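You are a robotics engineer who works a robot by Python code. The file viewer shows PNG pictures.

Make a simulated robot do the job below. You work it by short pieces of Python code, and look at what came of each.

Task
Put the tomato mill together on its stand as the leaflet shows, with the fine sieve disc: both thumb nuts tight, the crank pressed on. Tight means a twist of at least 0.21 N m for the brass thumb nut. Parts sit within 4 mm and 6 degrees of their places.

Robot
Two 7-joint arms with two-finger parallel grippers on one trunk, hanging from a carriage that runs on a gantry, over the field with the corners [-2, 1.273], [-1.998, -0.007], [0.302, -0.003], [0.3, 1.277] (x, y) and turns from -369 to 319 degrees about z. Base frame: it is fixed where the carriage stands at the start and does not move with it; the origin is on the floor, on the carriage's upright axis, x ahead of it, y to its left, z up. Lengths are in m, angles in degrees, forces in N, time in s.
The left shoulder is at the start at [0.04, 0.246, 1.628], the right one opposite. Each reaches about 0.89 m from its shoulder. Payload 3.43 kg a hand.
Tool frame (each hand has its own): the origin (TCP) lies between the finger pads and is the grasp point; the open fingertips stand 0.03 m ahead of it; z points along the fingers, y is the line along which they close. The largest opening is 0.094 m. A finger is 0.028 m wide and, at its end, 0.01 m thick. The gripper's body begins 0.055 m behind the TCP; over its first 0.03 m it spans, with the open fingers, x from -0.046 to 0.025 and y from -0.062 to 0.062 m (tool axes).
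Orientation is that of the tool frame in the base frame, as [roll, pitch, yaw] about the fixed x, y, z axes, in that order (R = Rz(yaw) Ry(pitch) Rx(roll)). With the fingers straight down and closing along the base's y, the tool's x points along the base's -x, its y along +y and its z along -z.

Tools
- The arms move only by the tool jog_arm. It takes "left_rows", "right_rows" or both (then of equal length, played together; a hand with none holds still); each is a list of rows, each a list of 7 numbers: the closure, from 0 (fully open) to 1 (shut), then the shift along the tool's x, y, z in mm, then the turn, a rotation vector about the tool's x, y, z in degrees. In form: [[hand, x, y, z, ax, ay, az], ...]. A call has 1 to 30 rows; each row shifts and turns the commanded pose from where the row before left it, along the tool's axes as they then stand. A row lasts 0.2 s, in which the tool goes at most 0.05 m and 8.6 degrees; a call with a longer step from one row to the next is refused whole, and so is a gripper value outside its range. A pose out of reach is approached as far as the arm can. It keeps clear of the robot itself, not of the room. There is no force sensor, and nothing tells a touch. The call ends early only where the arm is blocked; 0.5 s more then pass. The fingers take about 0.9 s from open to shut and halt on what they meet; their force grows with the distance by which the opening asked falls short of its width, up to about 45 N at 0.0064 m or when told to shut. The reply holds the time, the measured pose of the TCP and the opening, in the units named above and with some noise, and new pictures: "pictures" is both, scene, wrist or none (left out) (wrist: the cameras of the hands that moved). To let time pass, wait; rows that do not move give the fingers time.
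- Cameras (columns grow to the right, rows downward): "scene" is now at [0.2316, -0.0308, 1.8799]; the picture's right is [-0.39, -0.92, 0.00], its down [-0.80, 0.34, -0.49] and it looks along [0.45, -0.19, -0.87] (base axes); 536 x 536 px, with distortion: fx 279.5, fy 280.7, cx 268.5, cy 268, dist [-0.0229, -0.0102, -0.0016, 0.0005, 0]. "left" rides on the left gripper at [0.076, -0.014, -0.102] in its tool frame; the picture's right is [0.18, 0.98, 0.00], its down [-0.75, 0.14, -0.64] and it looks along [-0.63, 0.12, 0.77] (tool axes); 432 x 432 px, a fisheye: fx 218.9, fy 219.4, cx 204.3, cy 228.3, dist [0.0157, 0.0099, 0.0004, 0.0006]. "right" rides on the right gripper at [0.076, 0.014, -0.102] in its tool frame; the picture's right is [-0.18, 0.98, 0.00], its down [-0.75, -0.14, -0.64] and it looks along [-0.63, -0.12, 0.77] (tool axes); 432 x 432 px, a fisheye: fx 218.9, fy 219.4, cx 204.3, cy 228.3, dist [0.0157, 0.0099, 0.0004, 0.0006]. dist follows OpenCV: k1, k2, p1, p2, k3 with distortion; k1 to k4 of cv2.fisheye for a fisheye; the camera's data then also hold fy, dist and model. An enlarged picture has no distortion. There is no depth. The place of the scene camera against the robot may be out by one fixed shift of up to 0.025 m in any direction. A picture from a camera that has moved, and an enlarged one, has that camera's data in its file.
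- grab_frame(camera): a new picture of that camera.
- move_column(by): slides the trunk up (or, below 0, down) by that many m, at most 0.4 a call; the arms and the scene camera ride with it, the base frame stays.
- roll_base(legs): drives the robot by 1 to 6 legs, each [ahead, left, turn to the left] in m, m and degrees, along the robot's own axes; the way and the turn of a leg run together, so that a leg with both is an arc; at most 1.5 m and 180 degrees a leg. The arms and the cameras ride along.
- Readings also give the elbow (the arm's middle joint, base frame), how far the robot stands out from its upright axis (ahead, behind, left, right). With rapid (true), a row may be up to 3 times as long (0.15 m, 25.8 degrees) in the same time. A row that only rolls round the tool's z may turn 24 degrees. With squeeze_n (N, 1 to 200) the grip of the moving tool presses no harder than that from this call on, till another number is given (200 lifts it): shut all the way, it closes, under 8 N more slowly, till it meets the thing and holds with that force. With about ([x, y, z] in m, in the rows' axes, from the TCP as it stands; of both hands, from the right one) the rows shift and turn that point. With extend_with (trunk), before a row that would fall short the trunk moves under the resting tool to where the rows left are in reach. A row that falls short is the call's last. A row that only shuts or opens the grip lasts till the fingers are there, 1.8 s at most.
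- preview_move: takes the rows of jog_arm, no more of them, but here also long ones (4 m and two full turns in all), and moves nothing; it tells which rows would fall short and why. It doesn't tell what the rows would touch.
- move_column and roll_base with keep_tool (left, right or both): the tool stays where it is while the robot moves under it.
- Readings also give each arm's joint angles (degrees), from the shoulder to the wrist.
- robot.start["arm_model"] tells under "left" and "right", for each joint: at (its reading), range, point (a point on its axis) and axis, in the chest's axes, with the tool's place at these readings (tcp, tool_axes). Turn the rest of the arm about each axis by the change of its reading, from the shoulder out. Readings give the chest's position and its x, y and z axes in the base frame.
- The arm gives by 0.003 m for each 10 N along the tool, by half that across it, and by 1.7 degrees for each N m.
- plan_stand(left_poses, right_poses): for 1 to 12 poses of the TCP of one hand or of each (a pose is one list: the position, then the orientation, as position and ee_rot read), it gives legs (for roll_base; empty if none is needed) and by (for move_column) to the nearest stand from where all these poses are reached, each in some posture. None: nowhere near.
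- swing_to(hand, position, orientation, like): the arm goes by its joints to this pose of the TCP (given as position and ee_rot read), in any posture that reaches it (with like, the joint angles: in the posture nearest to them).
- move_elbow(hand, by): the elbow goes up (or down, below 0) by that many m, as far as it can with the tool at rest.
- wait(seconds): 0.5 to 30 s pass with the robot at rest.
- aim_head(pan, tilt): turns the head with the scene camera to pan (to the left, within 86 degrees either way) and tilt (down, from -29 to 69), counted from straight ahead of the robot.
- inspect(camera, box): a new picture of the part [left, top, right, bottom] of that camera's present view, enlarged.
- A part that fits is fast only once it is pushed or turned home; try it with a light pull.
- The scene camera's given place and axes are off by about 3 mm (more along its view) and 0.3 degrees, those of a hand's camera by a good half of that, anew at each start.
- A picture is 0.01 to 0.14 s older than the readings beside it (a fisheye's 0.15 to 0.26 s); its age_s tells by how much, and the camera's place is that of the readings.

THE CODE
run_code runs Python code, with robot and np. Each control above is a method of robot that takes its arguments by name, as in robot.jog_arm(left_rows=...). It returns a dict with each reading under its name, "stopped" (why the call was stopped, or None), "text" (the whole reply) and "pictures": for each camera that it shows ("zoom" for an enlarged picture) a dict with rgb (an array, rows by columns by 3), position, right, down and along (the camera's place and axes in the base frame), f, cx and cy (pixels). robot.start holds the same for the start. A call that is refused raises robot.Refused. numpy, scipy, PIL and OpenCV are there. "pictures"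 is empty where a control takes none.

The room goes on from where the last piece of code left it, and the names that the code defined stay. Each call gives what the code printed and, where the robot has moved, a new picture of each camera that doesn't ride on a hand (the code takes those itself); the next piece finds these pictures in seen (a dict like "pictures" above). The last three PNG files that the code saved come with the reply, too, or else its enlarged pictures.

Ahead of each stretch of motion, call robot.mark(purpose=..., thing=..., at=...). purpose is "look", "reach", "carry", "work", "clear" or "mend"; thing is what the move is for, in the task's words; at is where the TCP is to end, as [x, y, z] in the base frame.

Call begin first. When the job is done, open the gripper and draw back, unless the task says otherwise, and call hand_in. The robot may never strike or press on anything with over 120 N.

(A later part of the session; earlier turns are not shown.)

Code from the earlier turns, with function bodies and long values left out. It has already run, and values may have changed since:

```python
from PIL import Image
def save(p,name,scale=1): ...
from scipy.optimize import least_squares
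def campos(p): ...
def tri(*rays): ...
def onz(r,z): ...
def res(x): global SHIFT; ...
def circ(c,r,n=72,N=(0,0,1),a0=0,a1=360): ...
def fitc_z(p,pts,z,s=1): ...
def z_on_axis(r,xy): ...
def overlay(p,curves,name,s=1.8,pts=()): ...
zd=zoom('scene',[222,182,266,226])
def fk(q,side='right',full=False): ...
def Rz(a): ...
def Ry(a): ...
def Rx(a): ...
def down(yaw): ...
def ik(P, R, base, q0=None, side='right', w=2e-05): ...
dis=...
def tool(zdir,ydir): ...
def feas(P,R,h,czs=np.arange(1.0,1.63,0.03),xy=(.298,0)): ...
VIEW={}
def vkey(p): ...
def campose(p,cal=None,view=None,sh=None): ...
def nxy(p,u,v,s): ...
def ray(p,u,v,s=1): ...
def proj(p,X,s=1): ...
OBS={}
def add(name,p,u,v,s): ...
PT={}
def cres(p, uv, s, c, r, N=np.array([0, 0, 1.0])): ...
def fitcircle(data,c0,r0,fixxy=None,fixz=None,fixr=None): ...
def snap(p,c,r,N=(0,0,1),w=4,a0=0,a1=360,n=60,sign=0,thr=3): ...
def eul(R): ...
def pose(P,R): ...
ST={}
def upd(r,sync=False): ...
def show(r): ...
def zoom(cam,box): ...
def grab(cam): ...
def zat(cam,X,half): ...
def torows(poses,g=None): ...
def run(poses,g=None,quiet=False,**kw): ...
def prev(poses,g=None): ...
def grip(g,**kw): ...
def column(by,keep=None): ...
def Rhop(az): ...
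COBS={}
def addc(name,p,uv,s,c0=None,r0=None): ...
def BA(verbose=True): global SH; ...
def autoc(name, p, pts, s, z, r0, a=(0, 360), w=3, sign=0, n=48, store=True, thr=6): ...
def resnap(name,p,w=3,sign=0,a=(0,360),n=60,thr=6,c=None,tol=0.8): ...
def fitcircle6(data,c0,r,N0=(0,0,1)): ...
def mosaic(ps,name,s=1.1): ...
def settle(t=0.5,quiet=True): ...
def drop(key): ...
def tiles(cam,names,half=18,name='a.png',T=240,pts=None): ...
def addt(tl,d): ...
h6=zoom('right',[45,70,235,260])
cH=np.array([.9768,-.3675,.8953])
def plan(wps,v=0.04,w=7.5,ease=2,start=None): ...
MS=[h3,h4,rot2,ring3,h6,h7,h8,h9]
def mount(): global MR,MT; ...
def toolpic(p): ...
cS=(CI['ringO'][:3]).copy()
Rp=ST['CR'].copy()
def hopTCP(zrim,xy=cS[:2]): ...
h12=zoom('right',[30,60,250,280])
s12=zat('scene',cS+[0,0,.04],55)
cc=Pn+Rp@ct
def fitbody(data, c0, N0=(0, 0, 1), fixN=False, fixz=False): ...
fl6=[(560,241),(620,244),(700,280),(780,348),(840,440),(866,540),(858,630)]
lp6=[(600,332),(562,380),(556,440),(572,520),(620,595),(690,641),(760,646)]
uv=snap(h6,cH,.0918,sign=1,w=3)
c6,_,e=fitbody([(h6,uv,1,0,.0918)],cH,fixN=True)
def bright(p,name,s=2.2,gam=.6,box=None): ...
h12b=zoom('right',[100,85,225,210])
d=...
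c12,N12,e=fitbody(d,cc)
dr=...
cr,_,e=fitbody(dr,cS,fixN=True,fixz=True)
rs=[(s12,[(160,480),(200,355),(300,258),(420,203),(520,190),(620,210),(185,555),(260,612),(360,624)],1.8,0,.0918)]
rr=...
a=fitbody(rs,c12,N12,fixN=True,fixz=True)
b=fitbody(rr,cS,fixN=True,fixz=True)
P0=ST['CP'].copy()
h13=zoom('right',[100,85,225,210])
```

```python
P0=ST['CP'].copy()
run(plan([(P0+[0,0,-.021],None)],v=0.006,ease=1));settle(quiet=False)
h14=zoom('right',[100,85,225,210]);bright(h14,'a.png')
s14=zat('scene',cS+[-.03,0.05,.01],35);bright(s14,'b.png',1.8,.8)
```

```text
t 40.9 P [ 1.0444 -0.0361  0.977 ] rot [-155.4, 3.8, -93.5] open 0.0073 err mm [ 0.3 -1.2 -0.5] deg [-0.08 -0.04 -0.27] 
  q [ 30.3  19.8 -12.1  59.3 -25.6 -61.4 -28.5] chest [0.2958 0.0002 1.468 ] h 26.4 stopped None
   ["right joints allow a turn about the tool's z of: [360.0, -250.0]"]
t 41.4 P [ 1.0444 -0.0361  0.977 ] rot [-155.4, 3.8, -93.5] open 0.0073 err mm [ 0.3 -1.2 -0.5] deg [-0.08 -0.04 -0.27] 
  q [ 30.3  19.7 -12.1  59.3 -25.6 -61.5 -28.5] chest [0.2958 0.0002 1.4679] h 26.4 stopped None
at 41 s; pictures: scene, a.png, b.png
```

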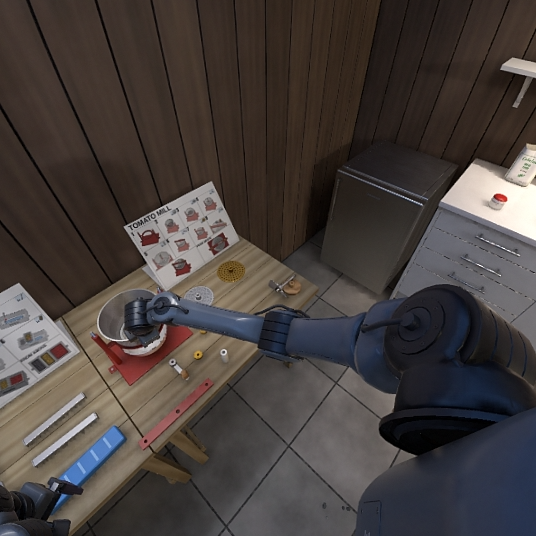

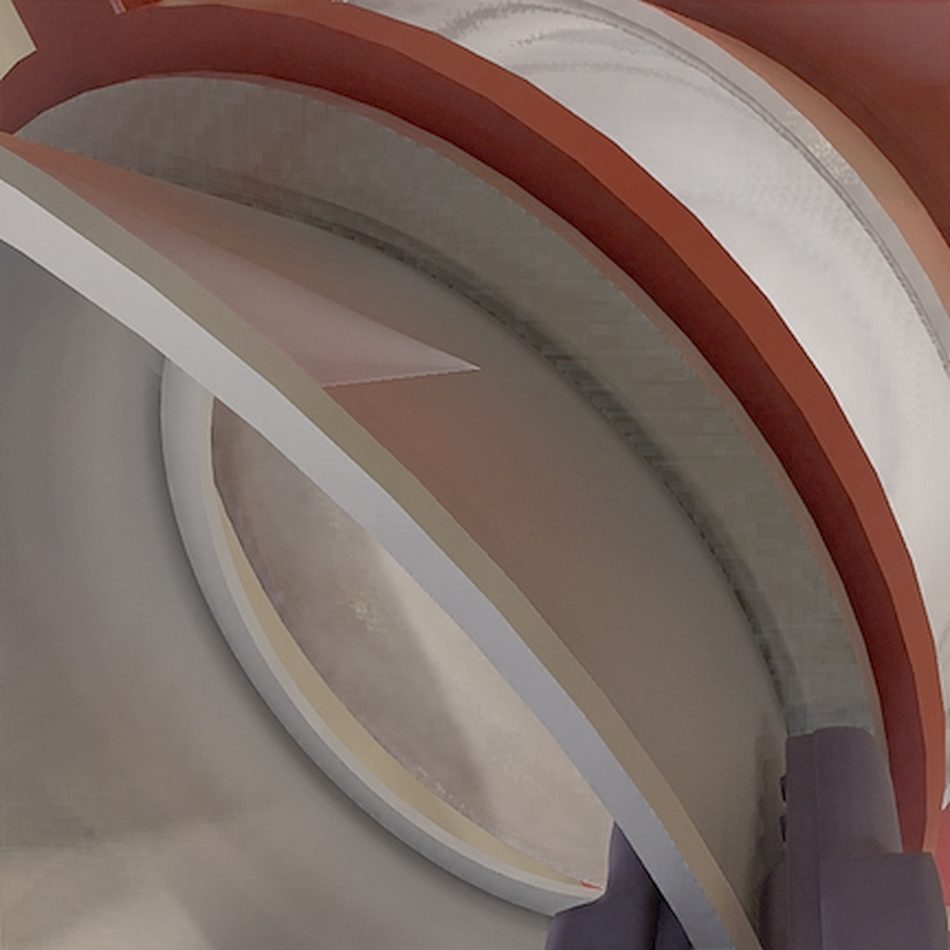

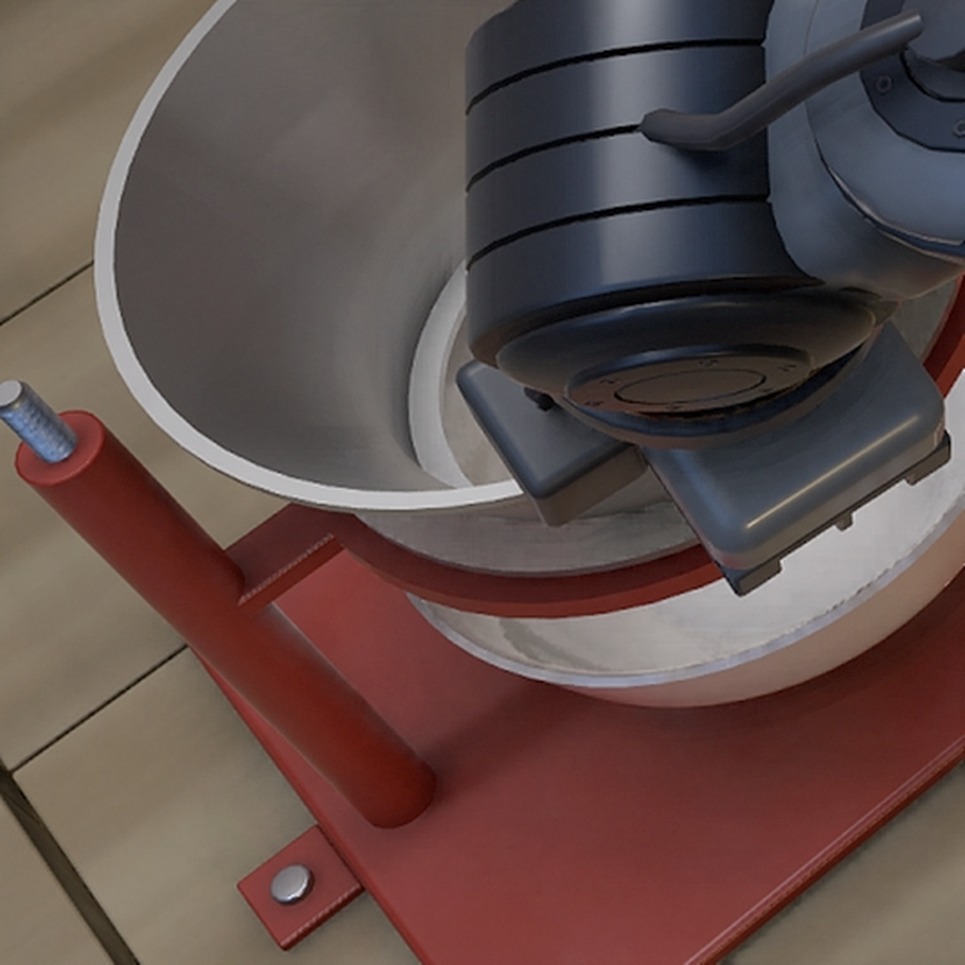

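```python
print('leaflet corner',onz(ray(zd,12,186,1.8),.80),onz(ray(zd,630,3,1.8),.80))
P0=ST['CP'].copy()
run(plan([(P0+[0,0,-.0022],None)],v=0.004,ease=0))
robot.mark(purpose='clear',thing='hopper',at=[1.02,-0.2,1.07])
grip(0.68)
P0=ST['CP'].copy();zt=ST['CR'][:,2]
ps=plan([(P0-zt*.085,None),([1.0,-.08,1.075],Rz(-25)@Rp),([1.03,-.24,1.07],down(10))],v=0.04,ease=2);prev(ps)
run(ps,np.linspace(.68,.55,len(ps)))
r=robot.roll_base(legs=[[0,0,21]],keep_tool='right');upd(r,True);show(r)
```

```text
leaflet corner [ 1.278  -0.2109  0.8   ] [ 1.2759 -0.3663  0.8   ]
t 41.9 P [ 1.0461 -0.0347  0.9744] rot [-155.4, 3.8, -93.6] open 0.0073 err mm [ 2.   0.2 -0.9] deg [-0.08 -0.04 -0.37] 
  q [ 30.5  19.6 -12.3  58.7 -25.3 -61.1 -28.6] chest [0.2958 0.0001 1.4679] h 26.39 stopped None
   ["right joints allow a turn about the tool's z of: [360.0, -250.0]"]
t 42.7 P [ 1.0461 -0.0345  0.9746] rot [-155.4, 3.8, -93.6] open 0.0301 err mm [ 2.   0.4 -0.7] deg [-0.08 -0.04 -0.37] 
  q [ 30.5  19.6 -12.4  58.8 -25.3 -61.2 -28.5] chest [0.2943 0.0011 1.4678] h 26.4 stopped None
   ["right joints allow a turn about the tool's z of: [360.0, -250.0]"]
15 rows: every row is in reach
t 47.1 P [ 1.0305 -0.24    1.0691] rot [-179.9, -0.1, -170.4] open 0.044 err mm [ 0.5  0.  -0.9] deg [-0.12  0.08 -0.4 ] 
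  q [  35.4   17.8   31.6   61.4  -28.  -101.6    8.8] chest [0.2943 0.0011 1.4681] h 26.4 stopped None
   ["right joints allow a turn about the tool's z of: [260.0, 0.0]"]
t 48.0 P [ 1.0303 -0.24    1.0693] rot [-179.8, -0.1, -170.1] open 0.0421 err mm [0. 0. 0.] deg [0. 0. 0.] 
  q [  35.2   17.8   32.    61.7  -28.1 -101.8    8.5] chest [0.2943 0.0011 1.4681] h 26.6 stopped None
   ['cut short: leg 1']
at 48 s; pictures: scene
```

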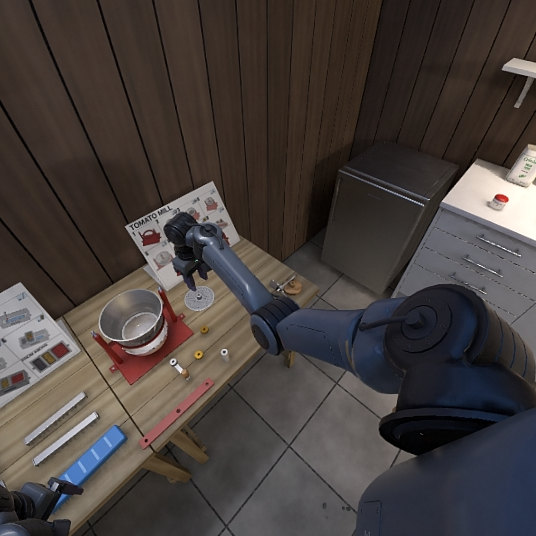

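```python
settle()
hp=zat('scene',cS+[0,0,.04],50);autoc('rim2',hp,None,1,np.array([1.13,-.0423,.988]),.0918,sign=1,w=5,store=False);save(hp,'a.png',1.8)
dz=zat('right',PT['boss'],45);save(dz,'b.png',2.2)
robot.mark(purpose='reach',thing='fine sieve disc',at=[1.152,-0.283,0.836])
r=robot.roll_base(legs=[[0,0,23.5]]);upd(r,True);show(r)
for z in (1.10,1.12):
    ps=plan([([1.13,-.15,z],down(0)),([1.152,-.283,z],down(-15))]);prev(ps)
    print(ik(ps[-1][0],ps[-1][1],(*ST['chest'][:2],ST['h'],ST['chest'][2]),ST['q']))
```

```text
rim2 [ 1.1302 -0.0424  0.988 ] 0.09167 47 rms px 0.19
t 50.3 P [1.0672 0.0706 1.0708] rot [-179.8, -0.1, -146.9] open 0.0421 err mm [0. 0. 0.] deg [0. 0. 0.] 
  q [  35.2   17.8   32.    61.7  -28.1 -101.8    8.5] chest [0.2944 0.001  1.4682] h 50.0 stopped None
12 rows: every row is in reach
(array([ 33.2499,  49.6381,  49.7055,  34.4119, -12.5943, -91.6577,  12.3491]), np.float64(1.4883023869100022e-05))
12 rows: every row is in reach
(array([ 33.3303,  49.3813,  50.4695,  37.8549, -13.4126, -95.0308,  12.8468]), np.float64(1.1456387391796943e-05))
at 50 s; pictures: scene, a.png, b.png
```

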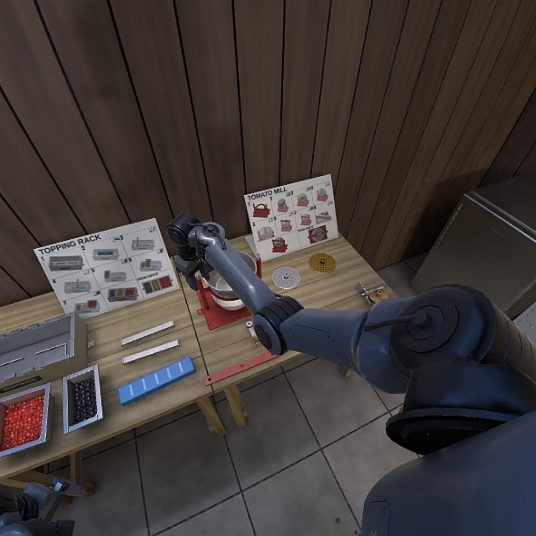

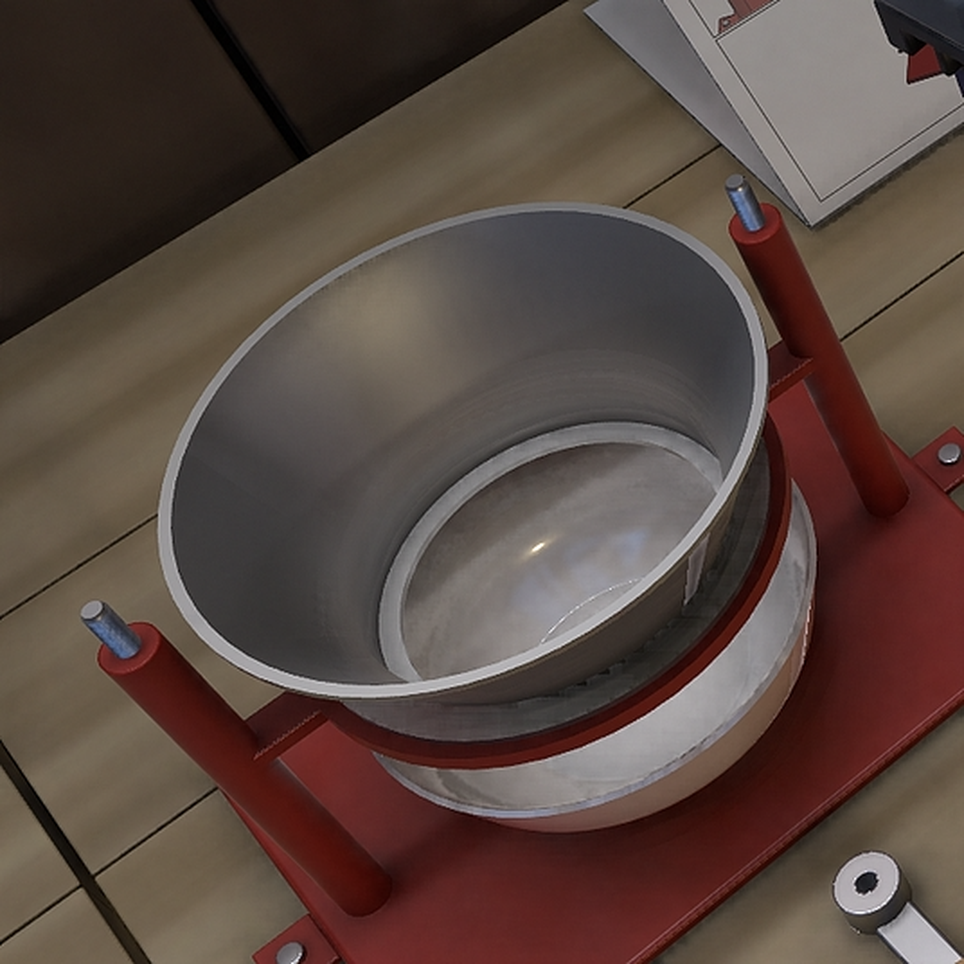

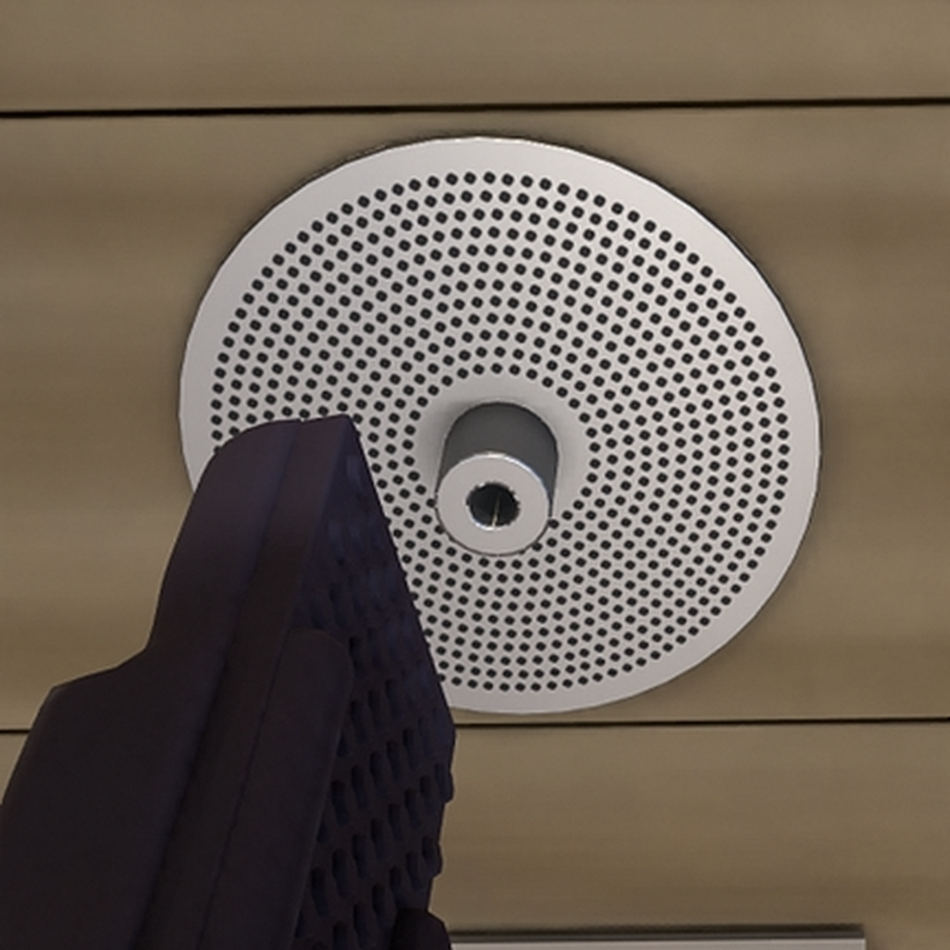

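```python
add('boss',dz,493,504,2.2);MS.append(dz);BA(['boss'])
b=PT['boss']
ps=plan([([1.12,-.13,1.11],down(5)),([b[0],b[1],1.11],down(-15))])
run(ps)
column(-0.225);settle(quiet=False)
dz2=zat('right',PT['boss']-[0,0,.01],70);overlay(dz2,[circ(b,.0108),circ(b-[0,0,.0205],.0613)],'a.png',2.2,[b]);MS.append(dz2)
```

```text
boss [ 1.1519 -0.2828  0.8241] sd [1.3 0.7 1.9] res [0.2 0.5 0.3 0.5 0.2]
right [ 1.04 -0.1  -0.98] [-0.038  0.31   0.082] sd [0.6 0.8 1. ] [0.07 0.08 0.07]
left [0.16 1.62 0.69] [-0.093 -0.026 -0.109] sd [0.9 1.2 1.1] [0.1  0.09 0.08]
scene [-2.49  4.84 -1.68] [-0.27  -0.242 -0.096] sd [2.  2.5 2.7] [0.1  0.09 0.08]
SH [-0.007   0.0046 -0.0121] cost 62.5 114 196 view corr rms mm [0.13 0.19 0.11]
t 54.0 P [ 1.1493 -0.2816  1.1078] rot [179.8, -0.2, 165.3] open 0.0421 err mm [-2.6  1.2 -2.2] deg [0.24 0.14 0.3 ] 
  q [ 32.4  50.   52.   35.7 -22.2 -93.2  20.3] chest [0.2944 0.0007 1.4691] h 50.03 stopped None
   ["right joints allow a turn about the tool's z of: [210.0, -210.0]"]
t 57.2 P [ 1.15   -0.2809  0.8846] rot [179.8, -0.1, 165.4] open 0.0421 err mm [0. 0. 0.] deg [0. 0. 0.] 
  q [ 32.7  50.7  51.9  34.6 -25.1 -92.7  22.8] chest [0.2962 0.0008 1.2438] h 50.03 stopped None
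t 57.8 P [ 1.1497 -0.2811  0.8842] rot [179.8, -0.1, 165.3] open 0.0421 err mm [-0.3 -0.2 -0.4] deg [-0.   0.  -0.1] 
  q [ 32.7  50.7  51.9  34.6 -25.1 -92.7  22.8] chest [0.296  0.0007 1.2438] h 50.03 stopped None
at 58 s; pictures: scene, a.png
```

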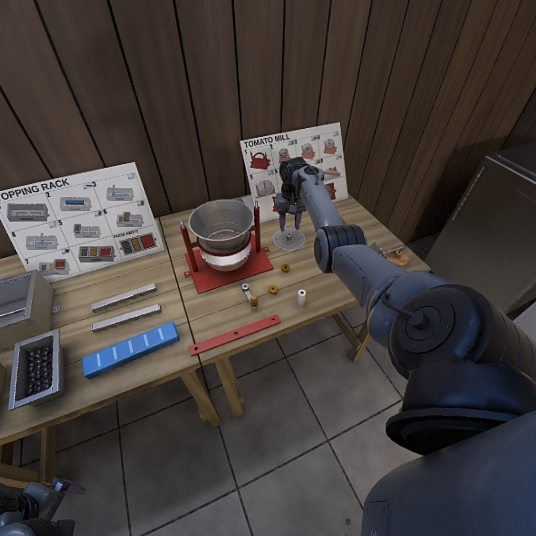

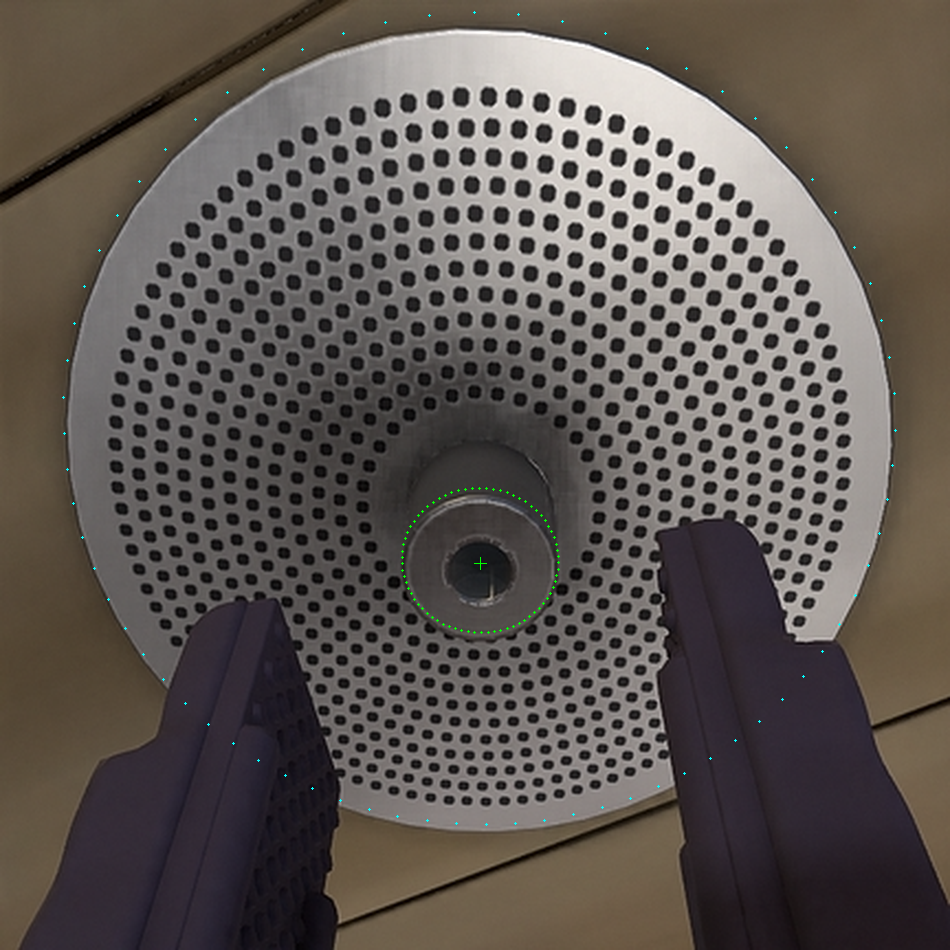

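```python
add('boss',dz2,480,571,2.2)
autoc('disc',dz2,[(70,430),(170,165),(470,30),(770,155),(890,420),(490,830),(100,590)],2.2,.8035,None,sign=-1,w=2)
autoc('disc',dz,[(181,400),(260,215),(480,138),(720,225),(820,440),(730,645),(520,713)],2.2,.8035,None,sign=-1,w=2)
autoc('disc',zd,dis,1.8,.8035,None,sign=-1,w=3)
tlS5=tiles('scene',['nutA','nutB','sleeve','crankH','barR','barM','barL','studL','studR','boltR','boltL','boss','socket','rtop','rstep','pin'],half=22,name='b.png')
```

```text
disc [ 1.1533 -0.2835  0.8035] 0.06115 35 rms px 0.21
disc [ 1.1524 -0.2829  0.8035] 0.0611 35 rms px 0.15
disc [ 1.1519 -0.2827  0.8035] 0.06123 43 rms px 0.21
at 58 s; pictures: b.png
```

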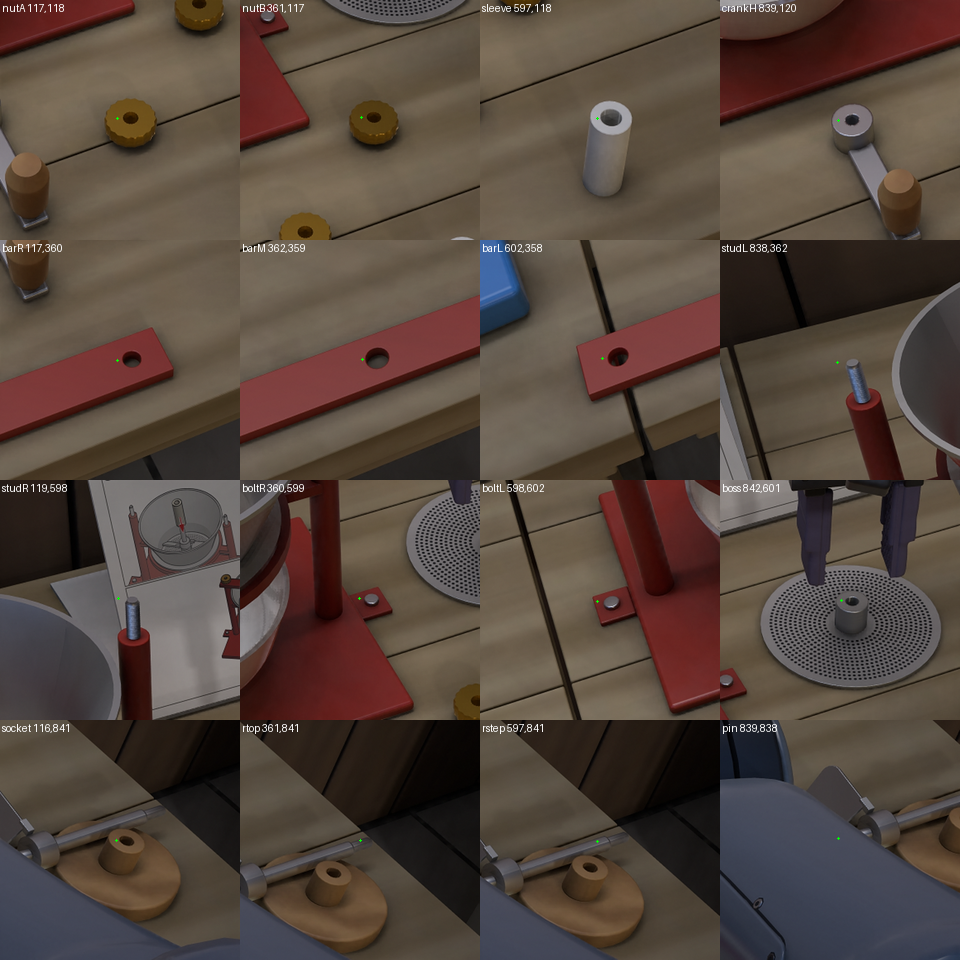

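```python
addt(tlS5,{'nutA':(130,118),'nutB':(374,117),'sleeve':(611,117),'crankH':(852,121),'barR':(131,359),'barM':(377,358),'barL':(618,357),'studL':(853,362),'studR':(132,599),'boltR':(371,598),'boltL':(611,601),'boss':(852,601),'socket':(126,841),'rtop':(371,840)})
allS=[o[0] for l in list(OBS.values())+list(COBS.values()) for o in l if o[0]['cam']=='scene']
for p in allS: p['h0']=p.get('h0',p.get('h',0.));p['h']=0.
BA(['boss','disc','studL','studR','ringO'])
for k,v in VIEW.items(): print(k[0],np.round(k[1:4],3),np.round(v[:3]*1e3,1),np.round(np.degrees(v[3:]),2))
```

```text
boss [ 1.1525 -0.2833  0.8236] sd [0.9 0.5 1.6] res [0.2 0.4 0.5 0.4 0.6 0.2 0.3]
studL [1.1311 0.0712 1.0169] sd [1.  0.7 1.3] res [0.4 0.4 0.3 0.6 0.4]
studR [ 1.132  -0.152   1.0175] sd [1.4 0.6 1.6] res [0.4 0.2 0.5 0.6 0.4 0.1]
ringO [ 1.1323 -0.0399  0.9222  0.0843] sd [1.  0.5 1.5 0.3] rms 1.43
disc [ 1.1531 -0.2834  0.8026  0.0614] sd [0.8 0.5 1.5 0.3] rms 0.07
right [ 1.03 -0.32 -1.31] [-0.057  0.273  0.094] sd [0.5 0.8 1. ] [0.07 0.06 0.07]
left [0.41 1.65 0.43] [-0.095 -0.047 -0.101] sd [0.9 1.2 1.1] [0.1  0.08 0.08]
scene [-1.8   1.92  1.34] [-0.206 -0.219 -0.072] sd [2.  2.3 2.3] [0.09 0.08 0.07]
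SH [-0.0115  0.0077 -0.0108] cost 53.9 129 309 view corr rms mm [0.13 0.19 0.09]
right [ 0.48  -0.304  1.278] [ 0.   0.2 -0. ] [-0.05 -0.01  0.04]
left [0.493 0.044 1.304] [ 0.2  0.1 -0.1] [-0.01 -0.    0.  ]
scene [ 0.232 -0.031  1.88 ] [0.1 0.1 0.1] [-0.01  0.02  0.01]
scene [ 0.527 -0.03   1.88 ] [ 0.2  0.4 -0.5] [-0.02  0.01 -0.03]
right [ 0.775 -0.304  1.279] [-0.  -0.3 -0.1] [ 0.06  0.02 -0.02]
left [0.787 0.046 1.306] [-0.1  0.   0.1] [-0.   -0.   -0.02]
right [ 0.775 -0.304  1.119] [-0.1  0.2  0. ] [-0.02 -0.01  0.  ]
right [ 0.784 -0.414  1.025] [ 0.2 -0.2 -0.1] [0.02 0.02 0.03]
scene [ 0.482 -0.09   1.742] [ 0.2 -0.2 -0. ] [ 0.02  0.   -0.  ]
right [ 0.902 -0.13   1.122] [-0.2 -0.1 -0.2] [ 0.02  0.   -0.03]
scene [0.504 0.002 1.739] [-0.4  0.3  0.1] [-0.02 -0.02  0.01]
scene [0.504 0.002 1.738] [-0.1 -0.1  0.2] [ 0.01 -0.01  0.  ]
right [ 0.802 -0.428  1.027] [0.  0.2 0.1] [-0.02  0.01 -0.01]
right [ 0.954 -0.238  1.172] [-0.1  0.3  0. ] [-0.04 -0.01 -0.01]
right [ 0.983 -0.106  1.106] [ 0.2 -0.   0.1] [0.   0.02 0.01]
scene [0.486 0.085 1.516] [-0.2 -0.3  0.2] [ 0.01 -0.01  0.01]
right [ 1.081 -0.248  0.986] [ 0.  -0.3 -0. ] [0.02 0.   0.  ]
at 58 s; pictures: none, as the robot has not moved
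```

```python
def zoom(cam,box):
    r=robot.inspect(camera=cam,box=[int(round(b)) for b in box]); p=r['pictures']['zoom']; p['cam']=cam;p['P']=ST['P'].copy();p['R']=ST['R'].copy(); return p
def grab(cam):
    r=robot.grab_frame(camera=cam); p=r['pictures'][cam]; p['cam']=cam;p['P']=ST['P'].copy();p['R']=ST['R'].copy(); return p
def tcp_from(p):
    # TCP pose from the (fitted) camera pose
    q=toolpic(p);ot,At=campose(q);o,A=campose(p);R=A@At.T;return o-R@ot,R
mount()
Pt,Rt=tcp_from(dz2);print(Pt,ST['P'],ST['CP'],eul(Rt))
ST['CP']=(Pt+ST['P']+ST['CP'])/3
Pg=np.array([1.1530,-.2834,.8362])
ps=plan([(Pg+[0,0,.03],down(-15)),(Pg,down(-15))],v=0.015,ease=1);prev(ps)
print(ik(Pg,down(-15),(*ST['chest'][:2],ST['h'],ST['chest'][2]),ST['q']))
```

```text
mount [  75.396   14.387 -102.288] [0.4312 1.0625 0.6316] [0.0455 0.0603 0.0933] 11
[ 1.15   -0.2806  0.8837] [ 1.1497 -0.2811  0.8842] [ 1.15   -0.2809  0.8846] [179.78193245630416, -0.07795145502834283, 165.4435493155426]
5 rows: every row is in reach
(array([ 35.6984,  52.9474,  45.3712,  21.7399, -16.8052, -82.0811,  16.7467]), np.float64(2.0859669397781026e-05))
at 58 s; pictures: scene
```

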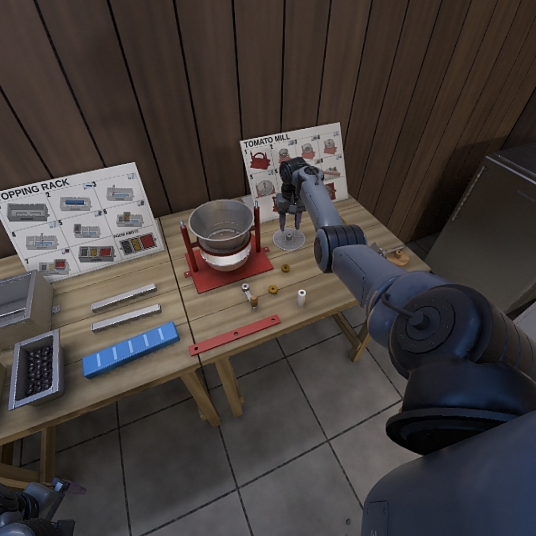

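```python
run(ps,np.linspace(.55,.62,len(ps)));settle()
dz3=zoom('right',[140,110,260,230]);overlay(dz3,[circ(PT['boss'],.0108)],'a.png',2.2,[PT['boss']]);MS.append(dz3)
s=zat('scene',PT['boss'],22);bright(s,'b.png',1.8,.8)
print(ST['R'].T@(PT['boss']-ST['P']))
```

```text
t 59.6 P [ 1.1527 -0.2849  0.8362] rot [-179.8, -0.1, 165.0] open 0.0398 err mm [-0.3 -1.5  0. ] deg [-0.17  0.15  0.  ] 
  q [ 36.3  53.6  44.4  20.3 -17.3 -81.3  17.4] chest [0.296  0.0007 1.2438] h 50.03 stopped None
   ["right joints allow a turn about the tool's z of: [190.0, -190.0]"]
[0.0006 0.0016 0.0127]
at 60 s; pictures: scene, a.png, b.png
```

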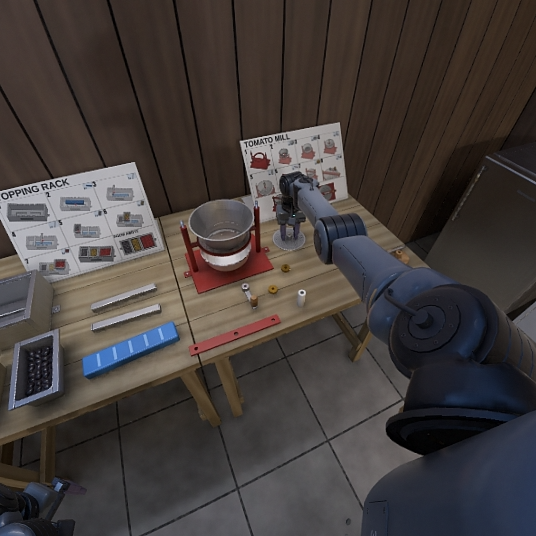

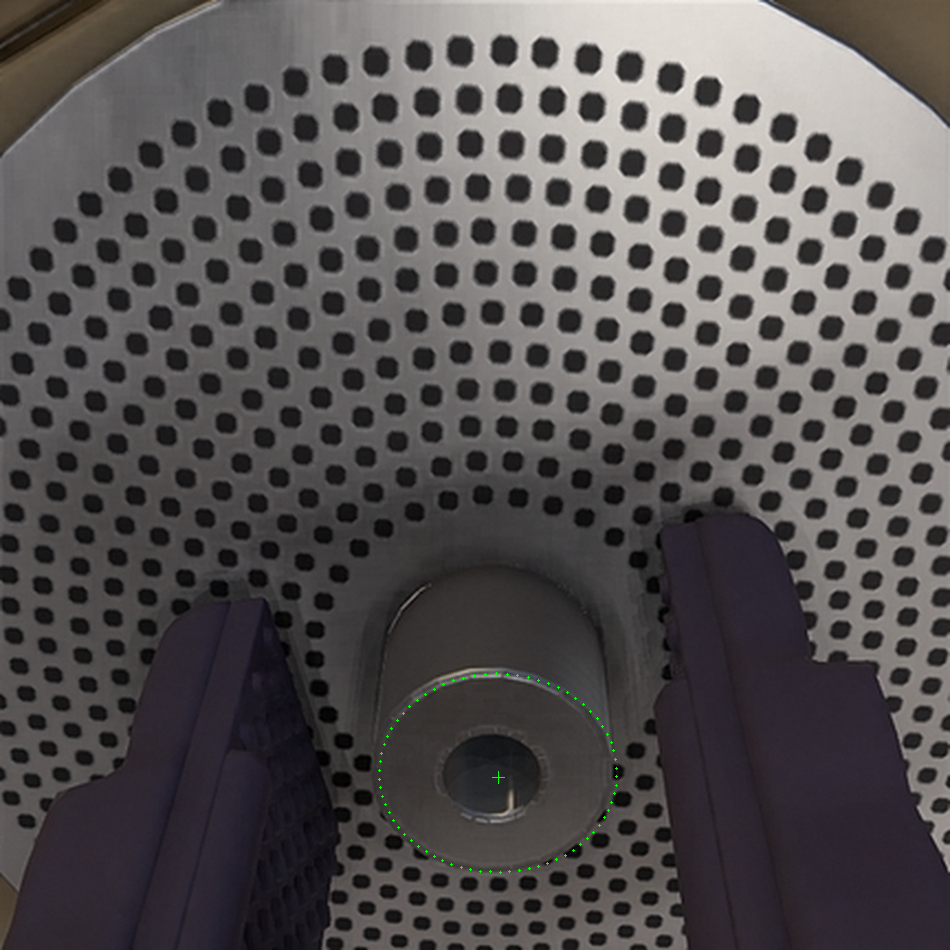

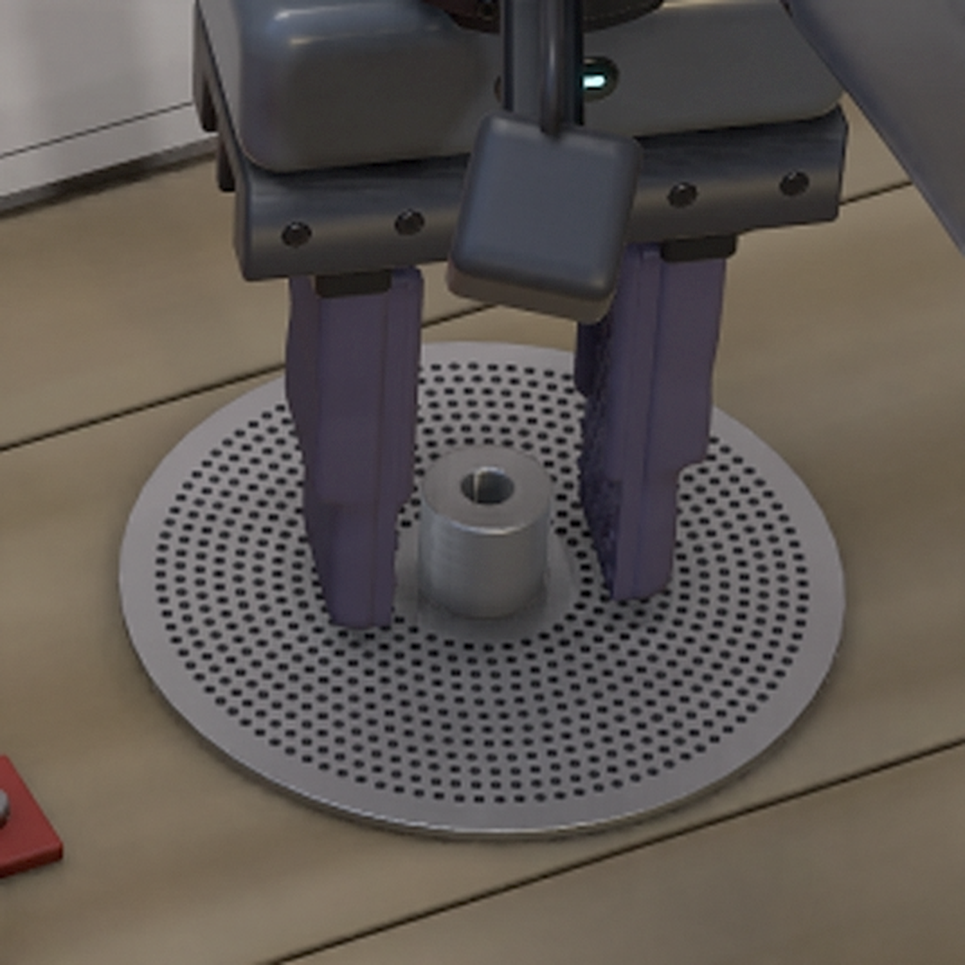

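```python
add('boss',dz3,491,776,2.2)
grip(1.0);settle(quiet=False)
dz4=zoom('right',[140,110,260,230])
robot.mark(purpose='carry',thing='fine sieve disc',at=[1.132,-0.04,0.933])
P0=ST['CP'].copy()
run(plan([(P0+[0,0,.03],None)],v=0.012,ease=1));settle()
dz5=zoom('right',[140,110,260,230]);mosaic([dz4,dz5],'a.png')
dz6=zoom('right',[85,70,305,290]);save(dz6,'b.png',2.2)
```

```text
t 60.9 P [ 1.1528 -0.2849  0.8363] rot [-179.8, 0.0, 165.0] open 0.0196 err mm [-0.2 -1.5  0.1] deg [-0.19  0.05 -0.  ] 
  q [ 36.3  53.6  44.5  20.3 -17.4 -81.3  17.4] chest [0.296  0.0007 1.2438] h 50.03 stopped None
   ["right joints allow a turn about the tool's z of: [190.0, -190.0]"]
t 61.4 P [ 1.1528 -0.2849  0.8363] rot [-179.8, 0.0, 165.0] open 0.0196 err mm [-0.2 -1.5  0.1] deg [-0.19  0.05 -0.  ] 
  q [ 36.3  53.6  44.5  20.3 -17.4 -81.3  17.4] chest [0.296  0.0008 1.2438] h 50.03 stopped None
t 62.7 P [ 1.1529 -0.284   0.8664] rot [-179.8, -0.1, 165.0] open 0.0196 err mm [-0.1 -0.6  0.2] deg [-0.17  0.15  0.  ] 
  q [ 33.8  52.2  48.6  28.8 -22.4 -88.1  21.5] chest [0.296  0.0007 1.2438] h 50.03 stopped None
   ["right joints allow a turn about the tool's z of: [200.0, -210.0]"]
at 63 s; pictures: scene, a.png, b.png
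```

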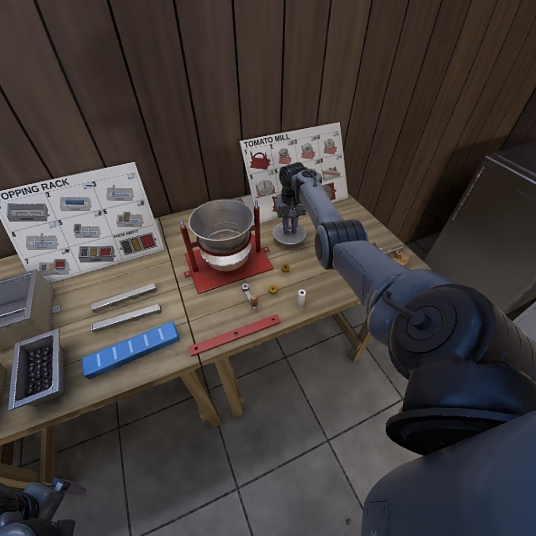

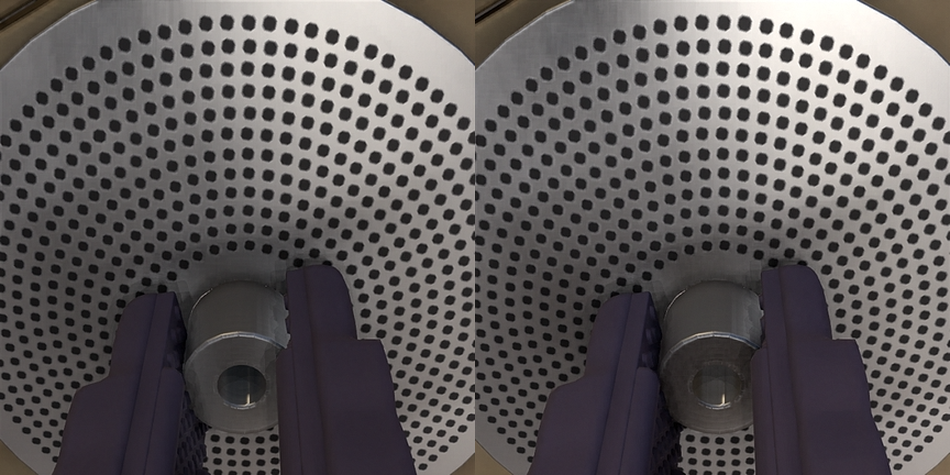

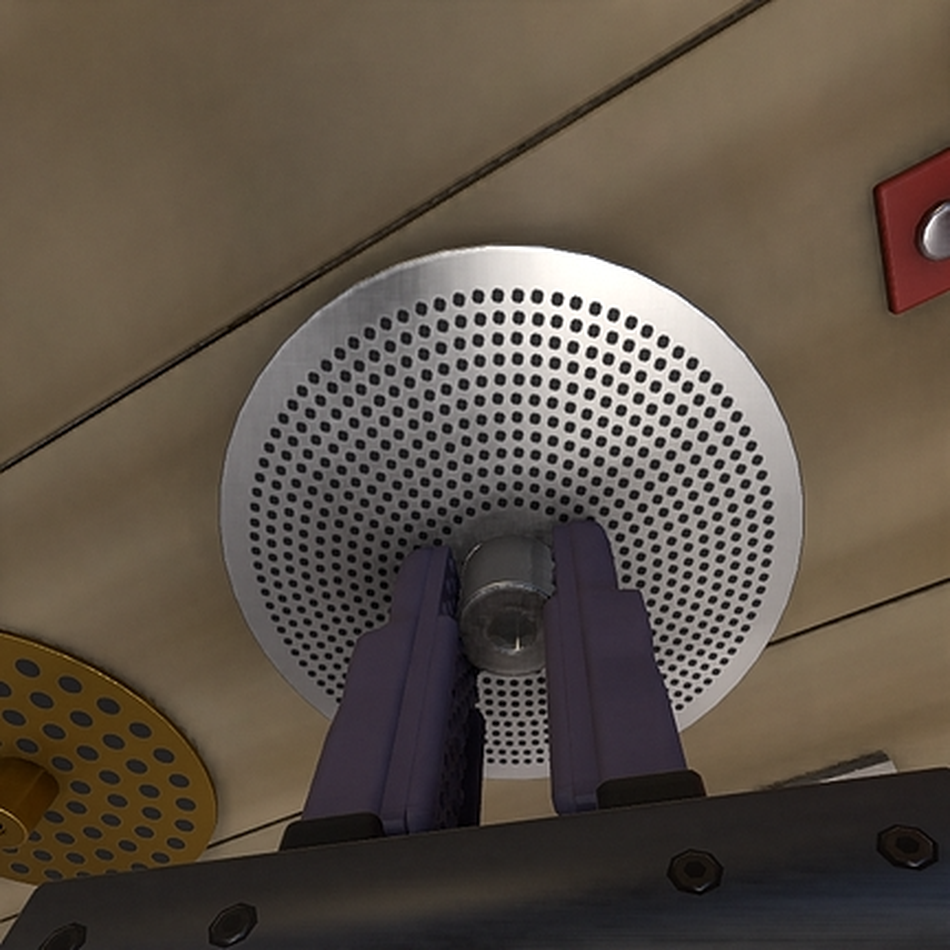

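```python
tp=toolpic(dz6)
uv=snap(tp,np.array([0,0,.0336]),.0614,N=(0,0,-1),sign=-1,w=8)
dt,Ndt,e=fitbody([(tp,uv,1,0,.0614)],(0,0,.0336),(0,0,-1));print(dt,Ndt,e,len(uv))
uv=snap(tp,dt,.0614,N=Ndt,sign=-1,w=2.5,thr=12);dt,Ndt,e=fitbody([(tp,uv,1,0,.0614)],dt,Ndt);print(dt,Ndt,e,len(uv))
overlay(toolpic(dz5),[circ(dt+Ndt*.021,.0108,N=Ndt),circ(dt+Ndt*.021,.0044,N=Ndt),circ(dt,.0108,N=Ndt)],'a.png',2.2)
column(0.137)
cHop=np.array([1.1325,-.040,.988])
Rd=down(-5)
Ph=np.r_[cHop[:2]-(Rd@dt)[:2],1.0]
ps=plan([(ST['CP']+[0,0,.075],None),([1.14,-.15,1.078],Rd),(Ph+[0,0,.075],Rd),(Ph,Rd)],v=0.035);prev(ps+plan([(Ph-[0,0,.07],Rd)],start=ps[-1]))
print([np.round(p,3) for p,_ in ps])
```

```text
[ 0.0003 -0.0005  0.0334] [ 0.0089 -0.005  -0.9999] [0.19] 48
[ 0.0003 -0.0005  0.0334] [ 0.0073 -0.0046 -1.    ] [0.16] 42
t 65.4 P [ 1.1526 -0.285   1.0018] rot [-179.8, -0.1, 165.0] open 0.0196 err mm [0. 0. 0.] deg [0. 0. 0.] 
  q [ 33.7  52.2  48.7  28.9 -22.6 -88.2  21.6] chest [0.2963 0.0013 1.3789] h 50.03 stopped None
16 rows: every row is in reach
[array([ 1.153, -0.285,  1.013]), array([ 1.152, -0.28 ,  1.036]), array([ 1.15 , -0.262,  1.064]), array([ 1.147, -0.23 ,  1.077]), array([ 1.144, -0.195,  1.078]), array([ 1.141, -0.161,  1.078]), array([ 1.139, -0.126,  1.077]), array([ 1.136, -0.092,  1.076]), array([ 1.134, -0.06 ,  1.064]), array([ 1.133, -0.043,  1.034]), array([ 1.133, -0.04 ,  1.012]), array([ 1.133, -0.04 ,  1.   ])]
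at 65 s; pictures: scene, a.png
```

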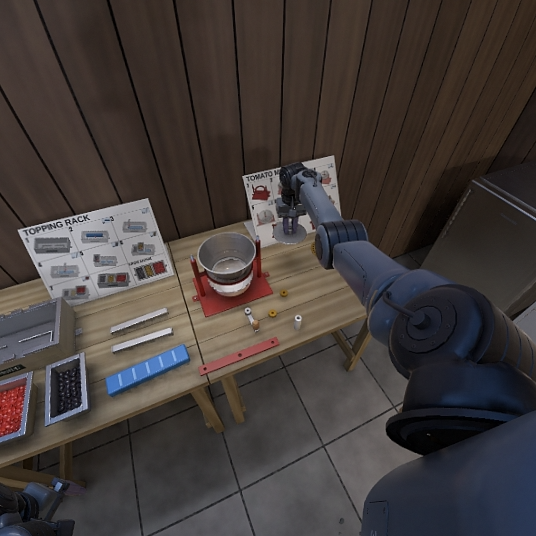

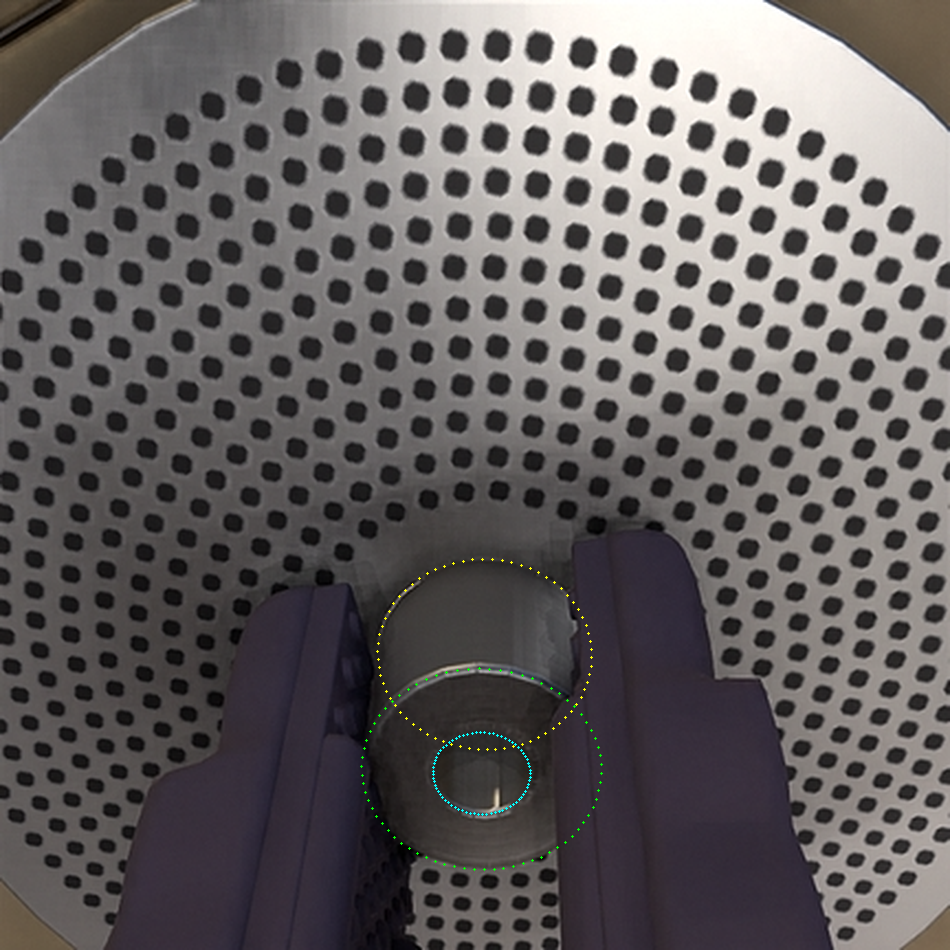

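```python
run(ps);settle(quiet=False)
d7=zoom('right',[75,60,315,300]);MS.append(d7)
uv=snap(d7,cHop,.0918,sign=1,w=5,n=90);c,_,e=fitbody([(d7,uv,1,0,.0918)],cHop,fixN=True);print(c,e,len(uv))
Pt,Rt=tcp_from(d7);print('disc at',Pt+Rt@dt,Rt@Ndt)
overlay(d7,[circ(c,.0918),circ(Pt+Rt@dt,.0614,N=Rt@Ndt),circ(c-[0,0,.0916],.063)],'a.png',2.2)
s7=zat('scene',cHop-[0,0,.02],45);overlay(s7,[circ(c,.0918),circ(Pt+Rt@dt,.0614,N=Rt@Ndt)],'b.png',1.8)
```

```text
t 68.3 P [ 1.1334 -0.0386  0.9993] rot [-179.9, 0.0, 174.9] open 0.0196 err mm [ 0.5  0.9 -0.7] deg [-0.1   0.01 -0.1 ] 
  q [ 39.2  30.7  35.9  48.6 -23.7 -97.4  32.9] chest [0.2966 0.0013 1.379 ] h 50.03 stopped None
   ["right joints allow a turn about the tool's z of: [220.0, -250.0]"]
t 68.8 P [ 1.1333 -0.0384  0.9995] rot [-179.9, 0.0, 174.9] open 0.0196 err mm [ 0.4  1.1 -0.5] deg [-0.1   0.01 -0.1 ] 
  q [ 39.2  30.7  35.9  48.6 -23.7 -97.4  32.9] chest [0.2966 0.0013 1.379 ] h 50.03 stopped None
[ 1.131  -0.0414  0.9886] [0.14] 35
disc at [ 1.1336 -0.0397  0.9665] [-0.0078 -0.0013  1.    ]
at 69 s; pictures: scene, a.png, b.png
```

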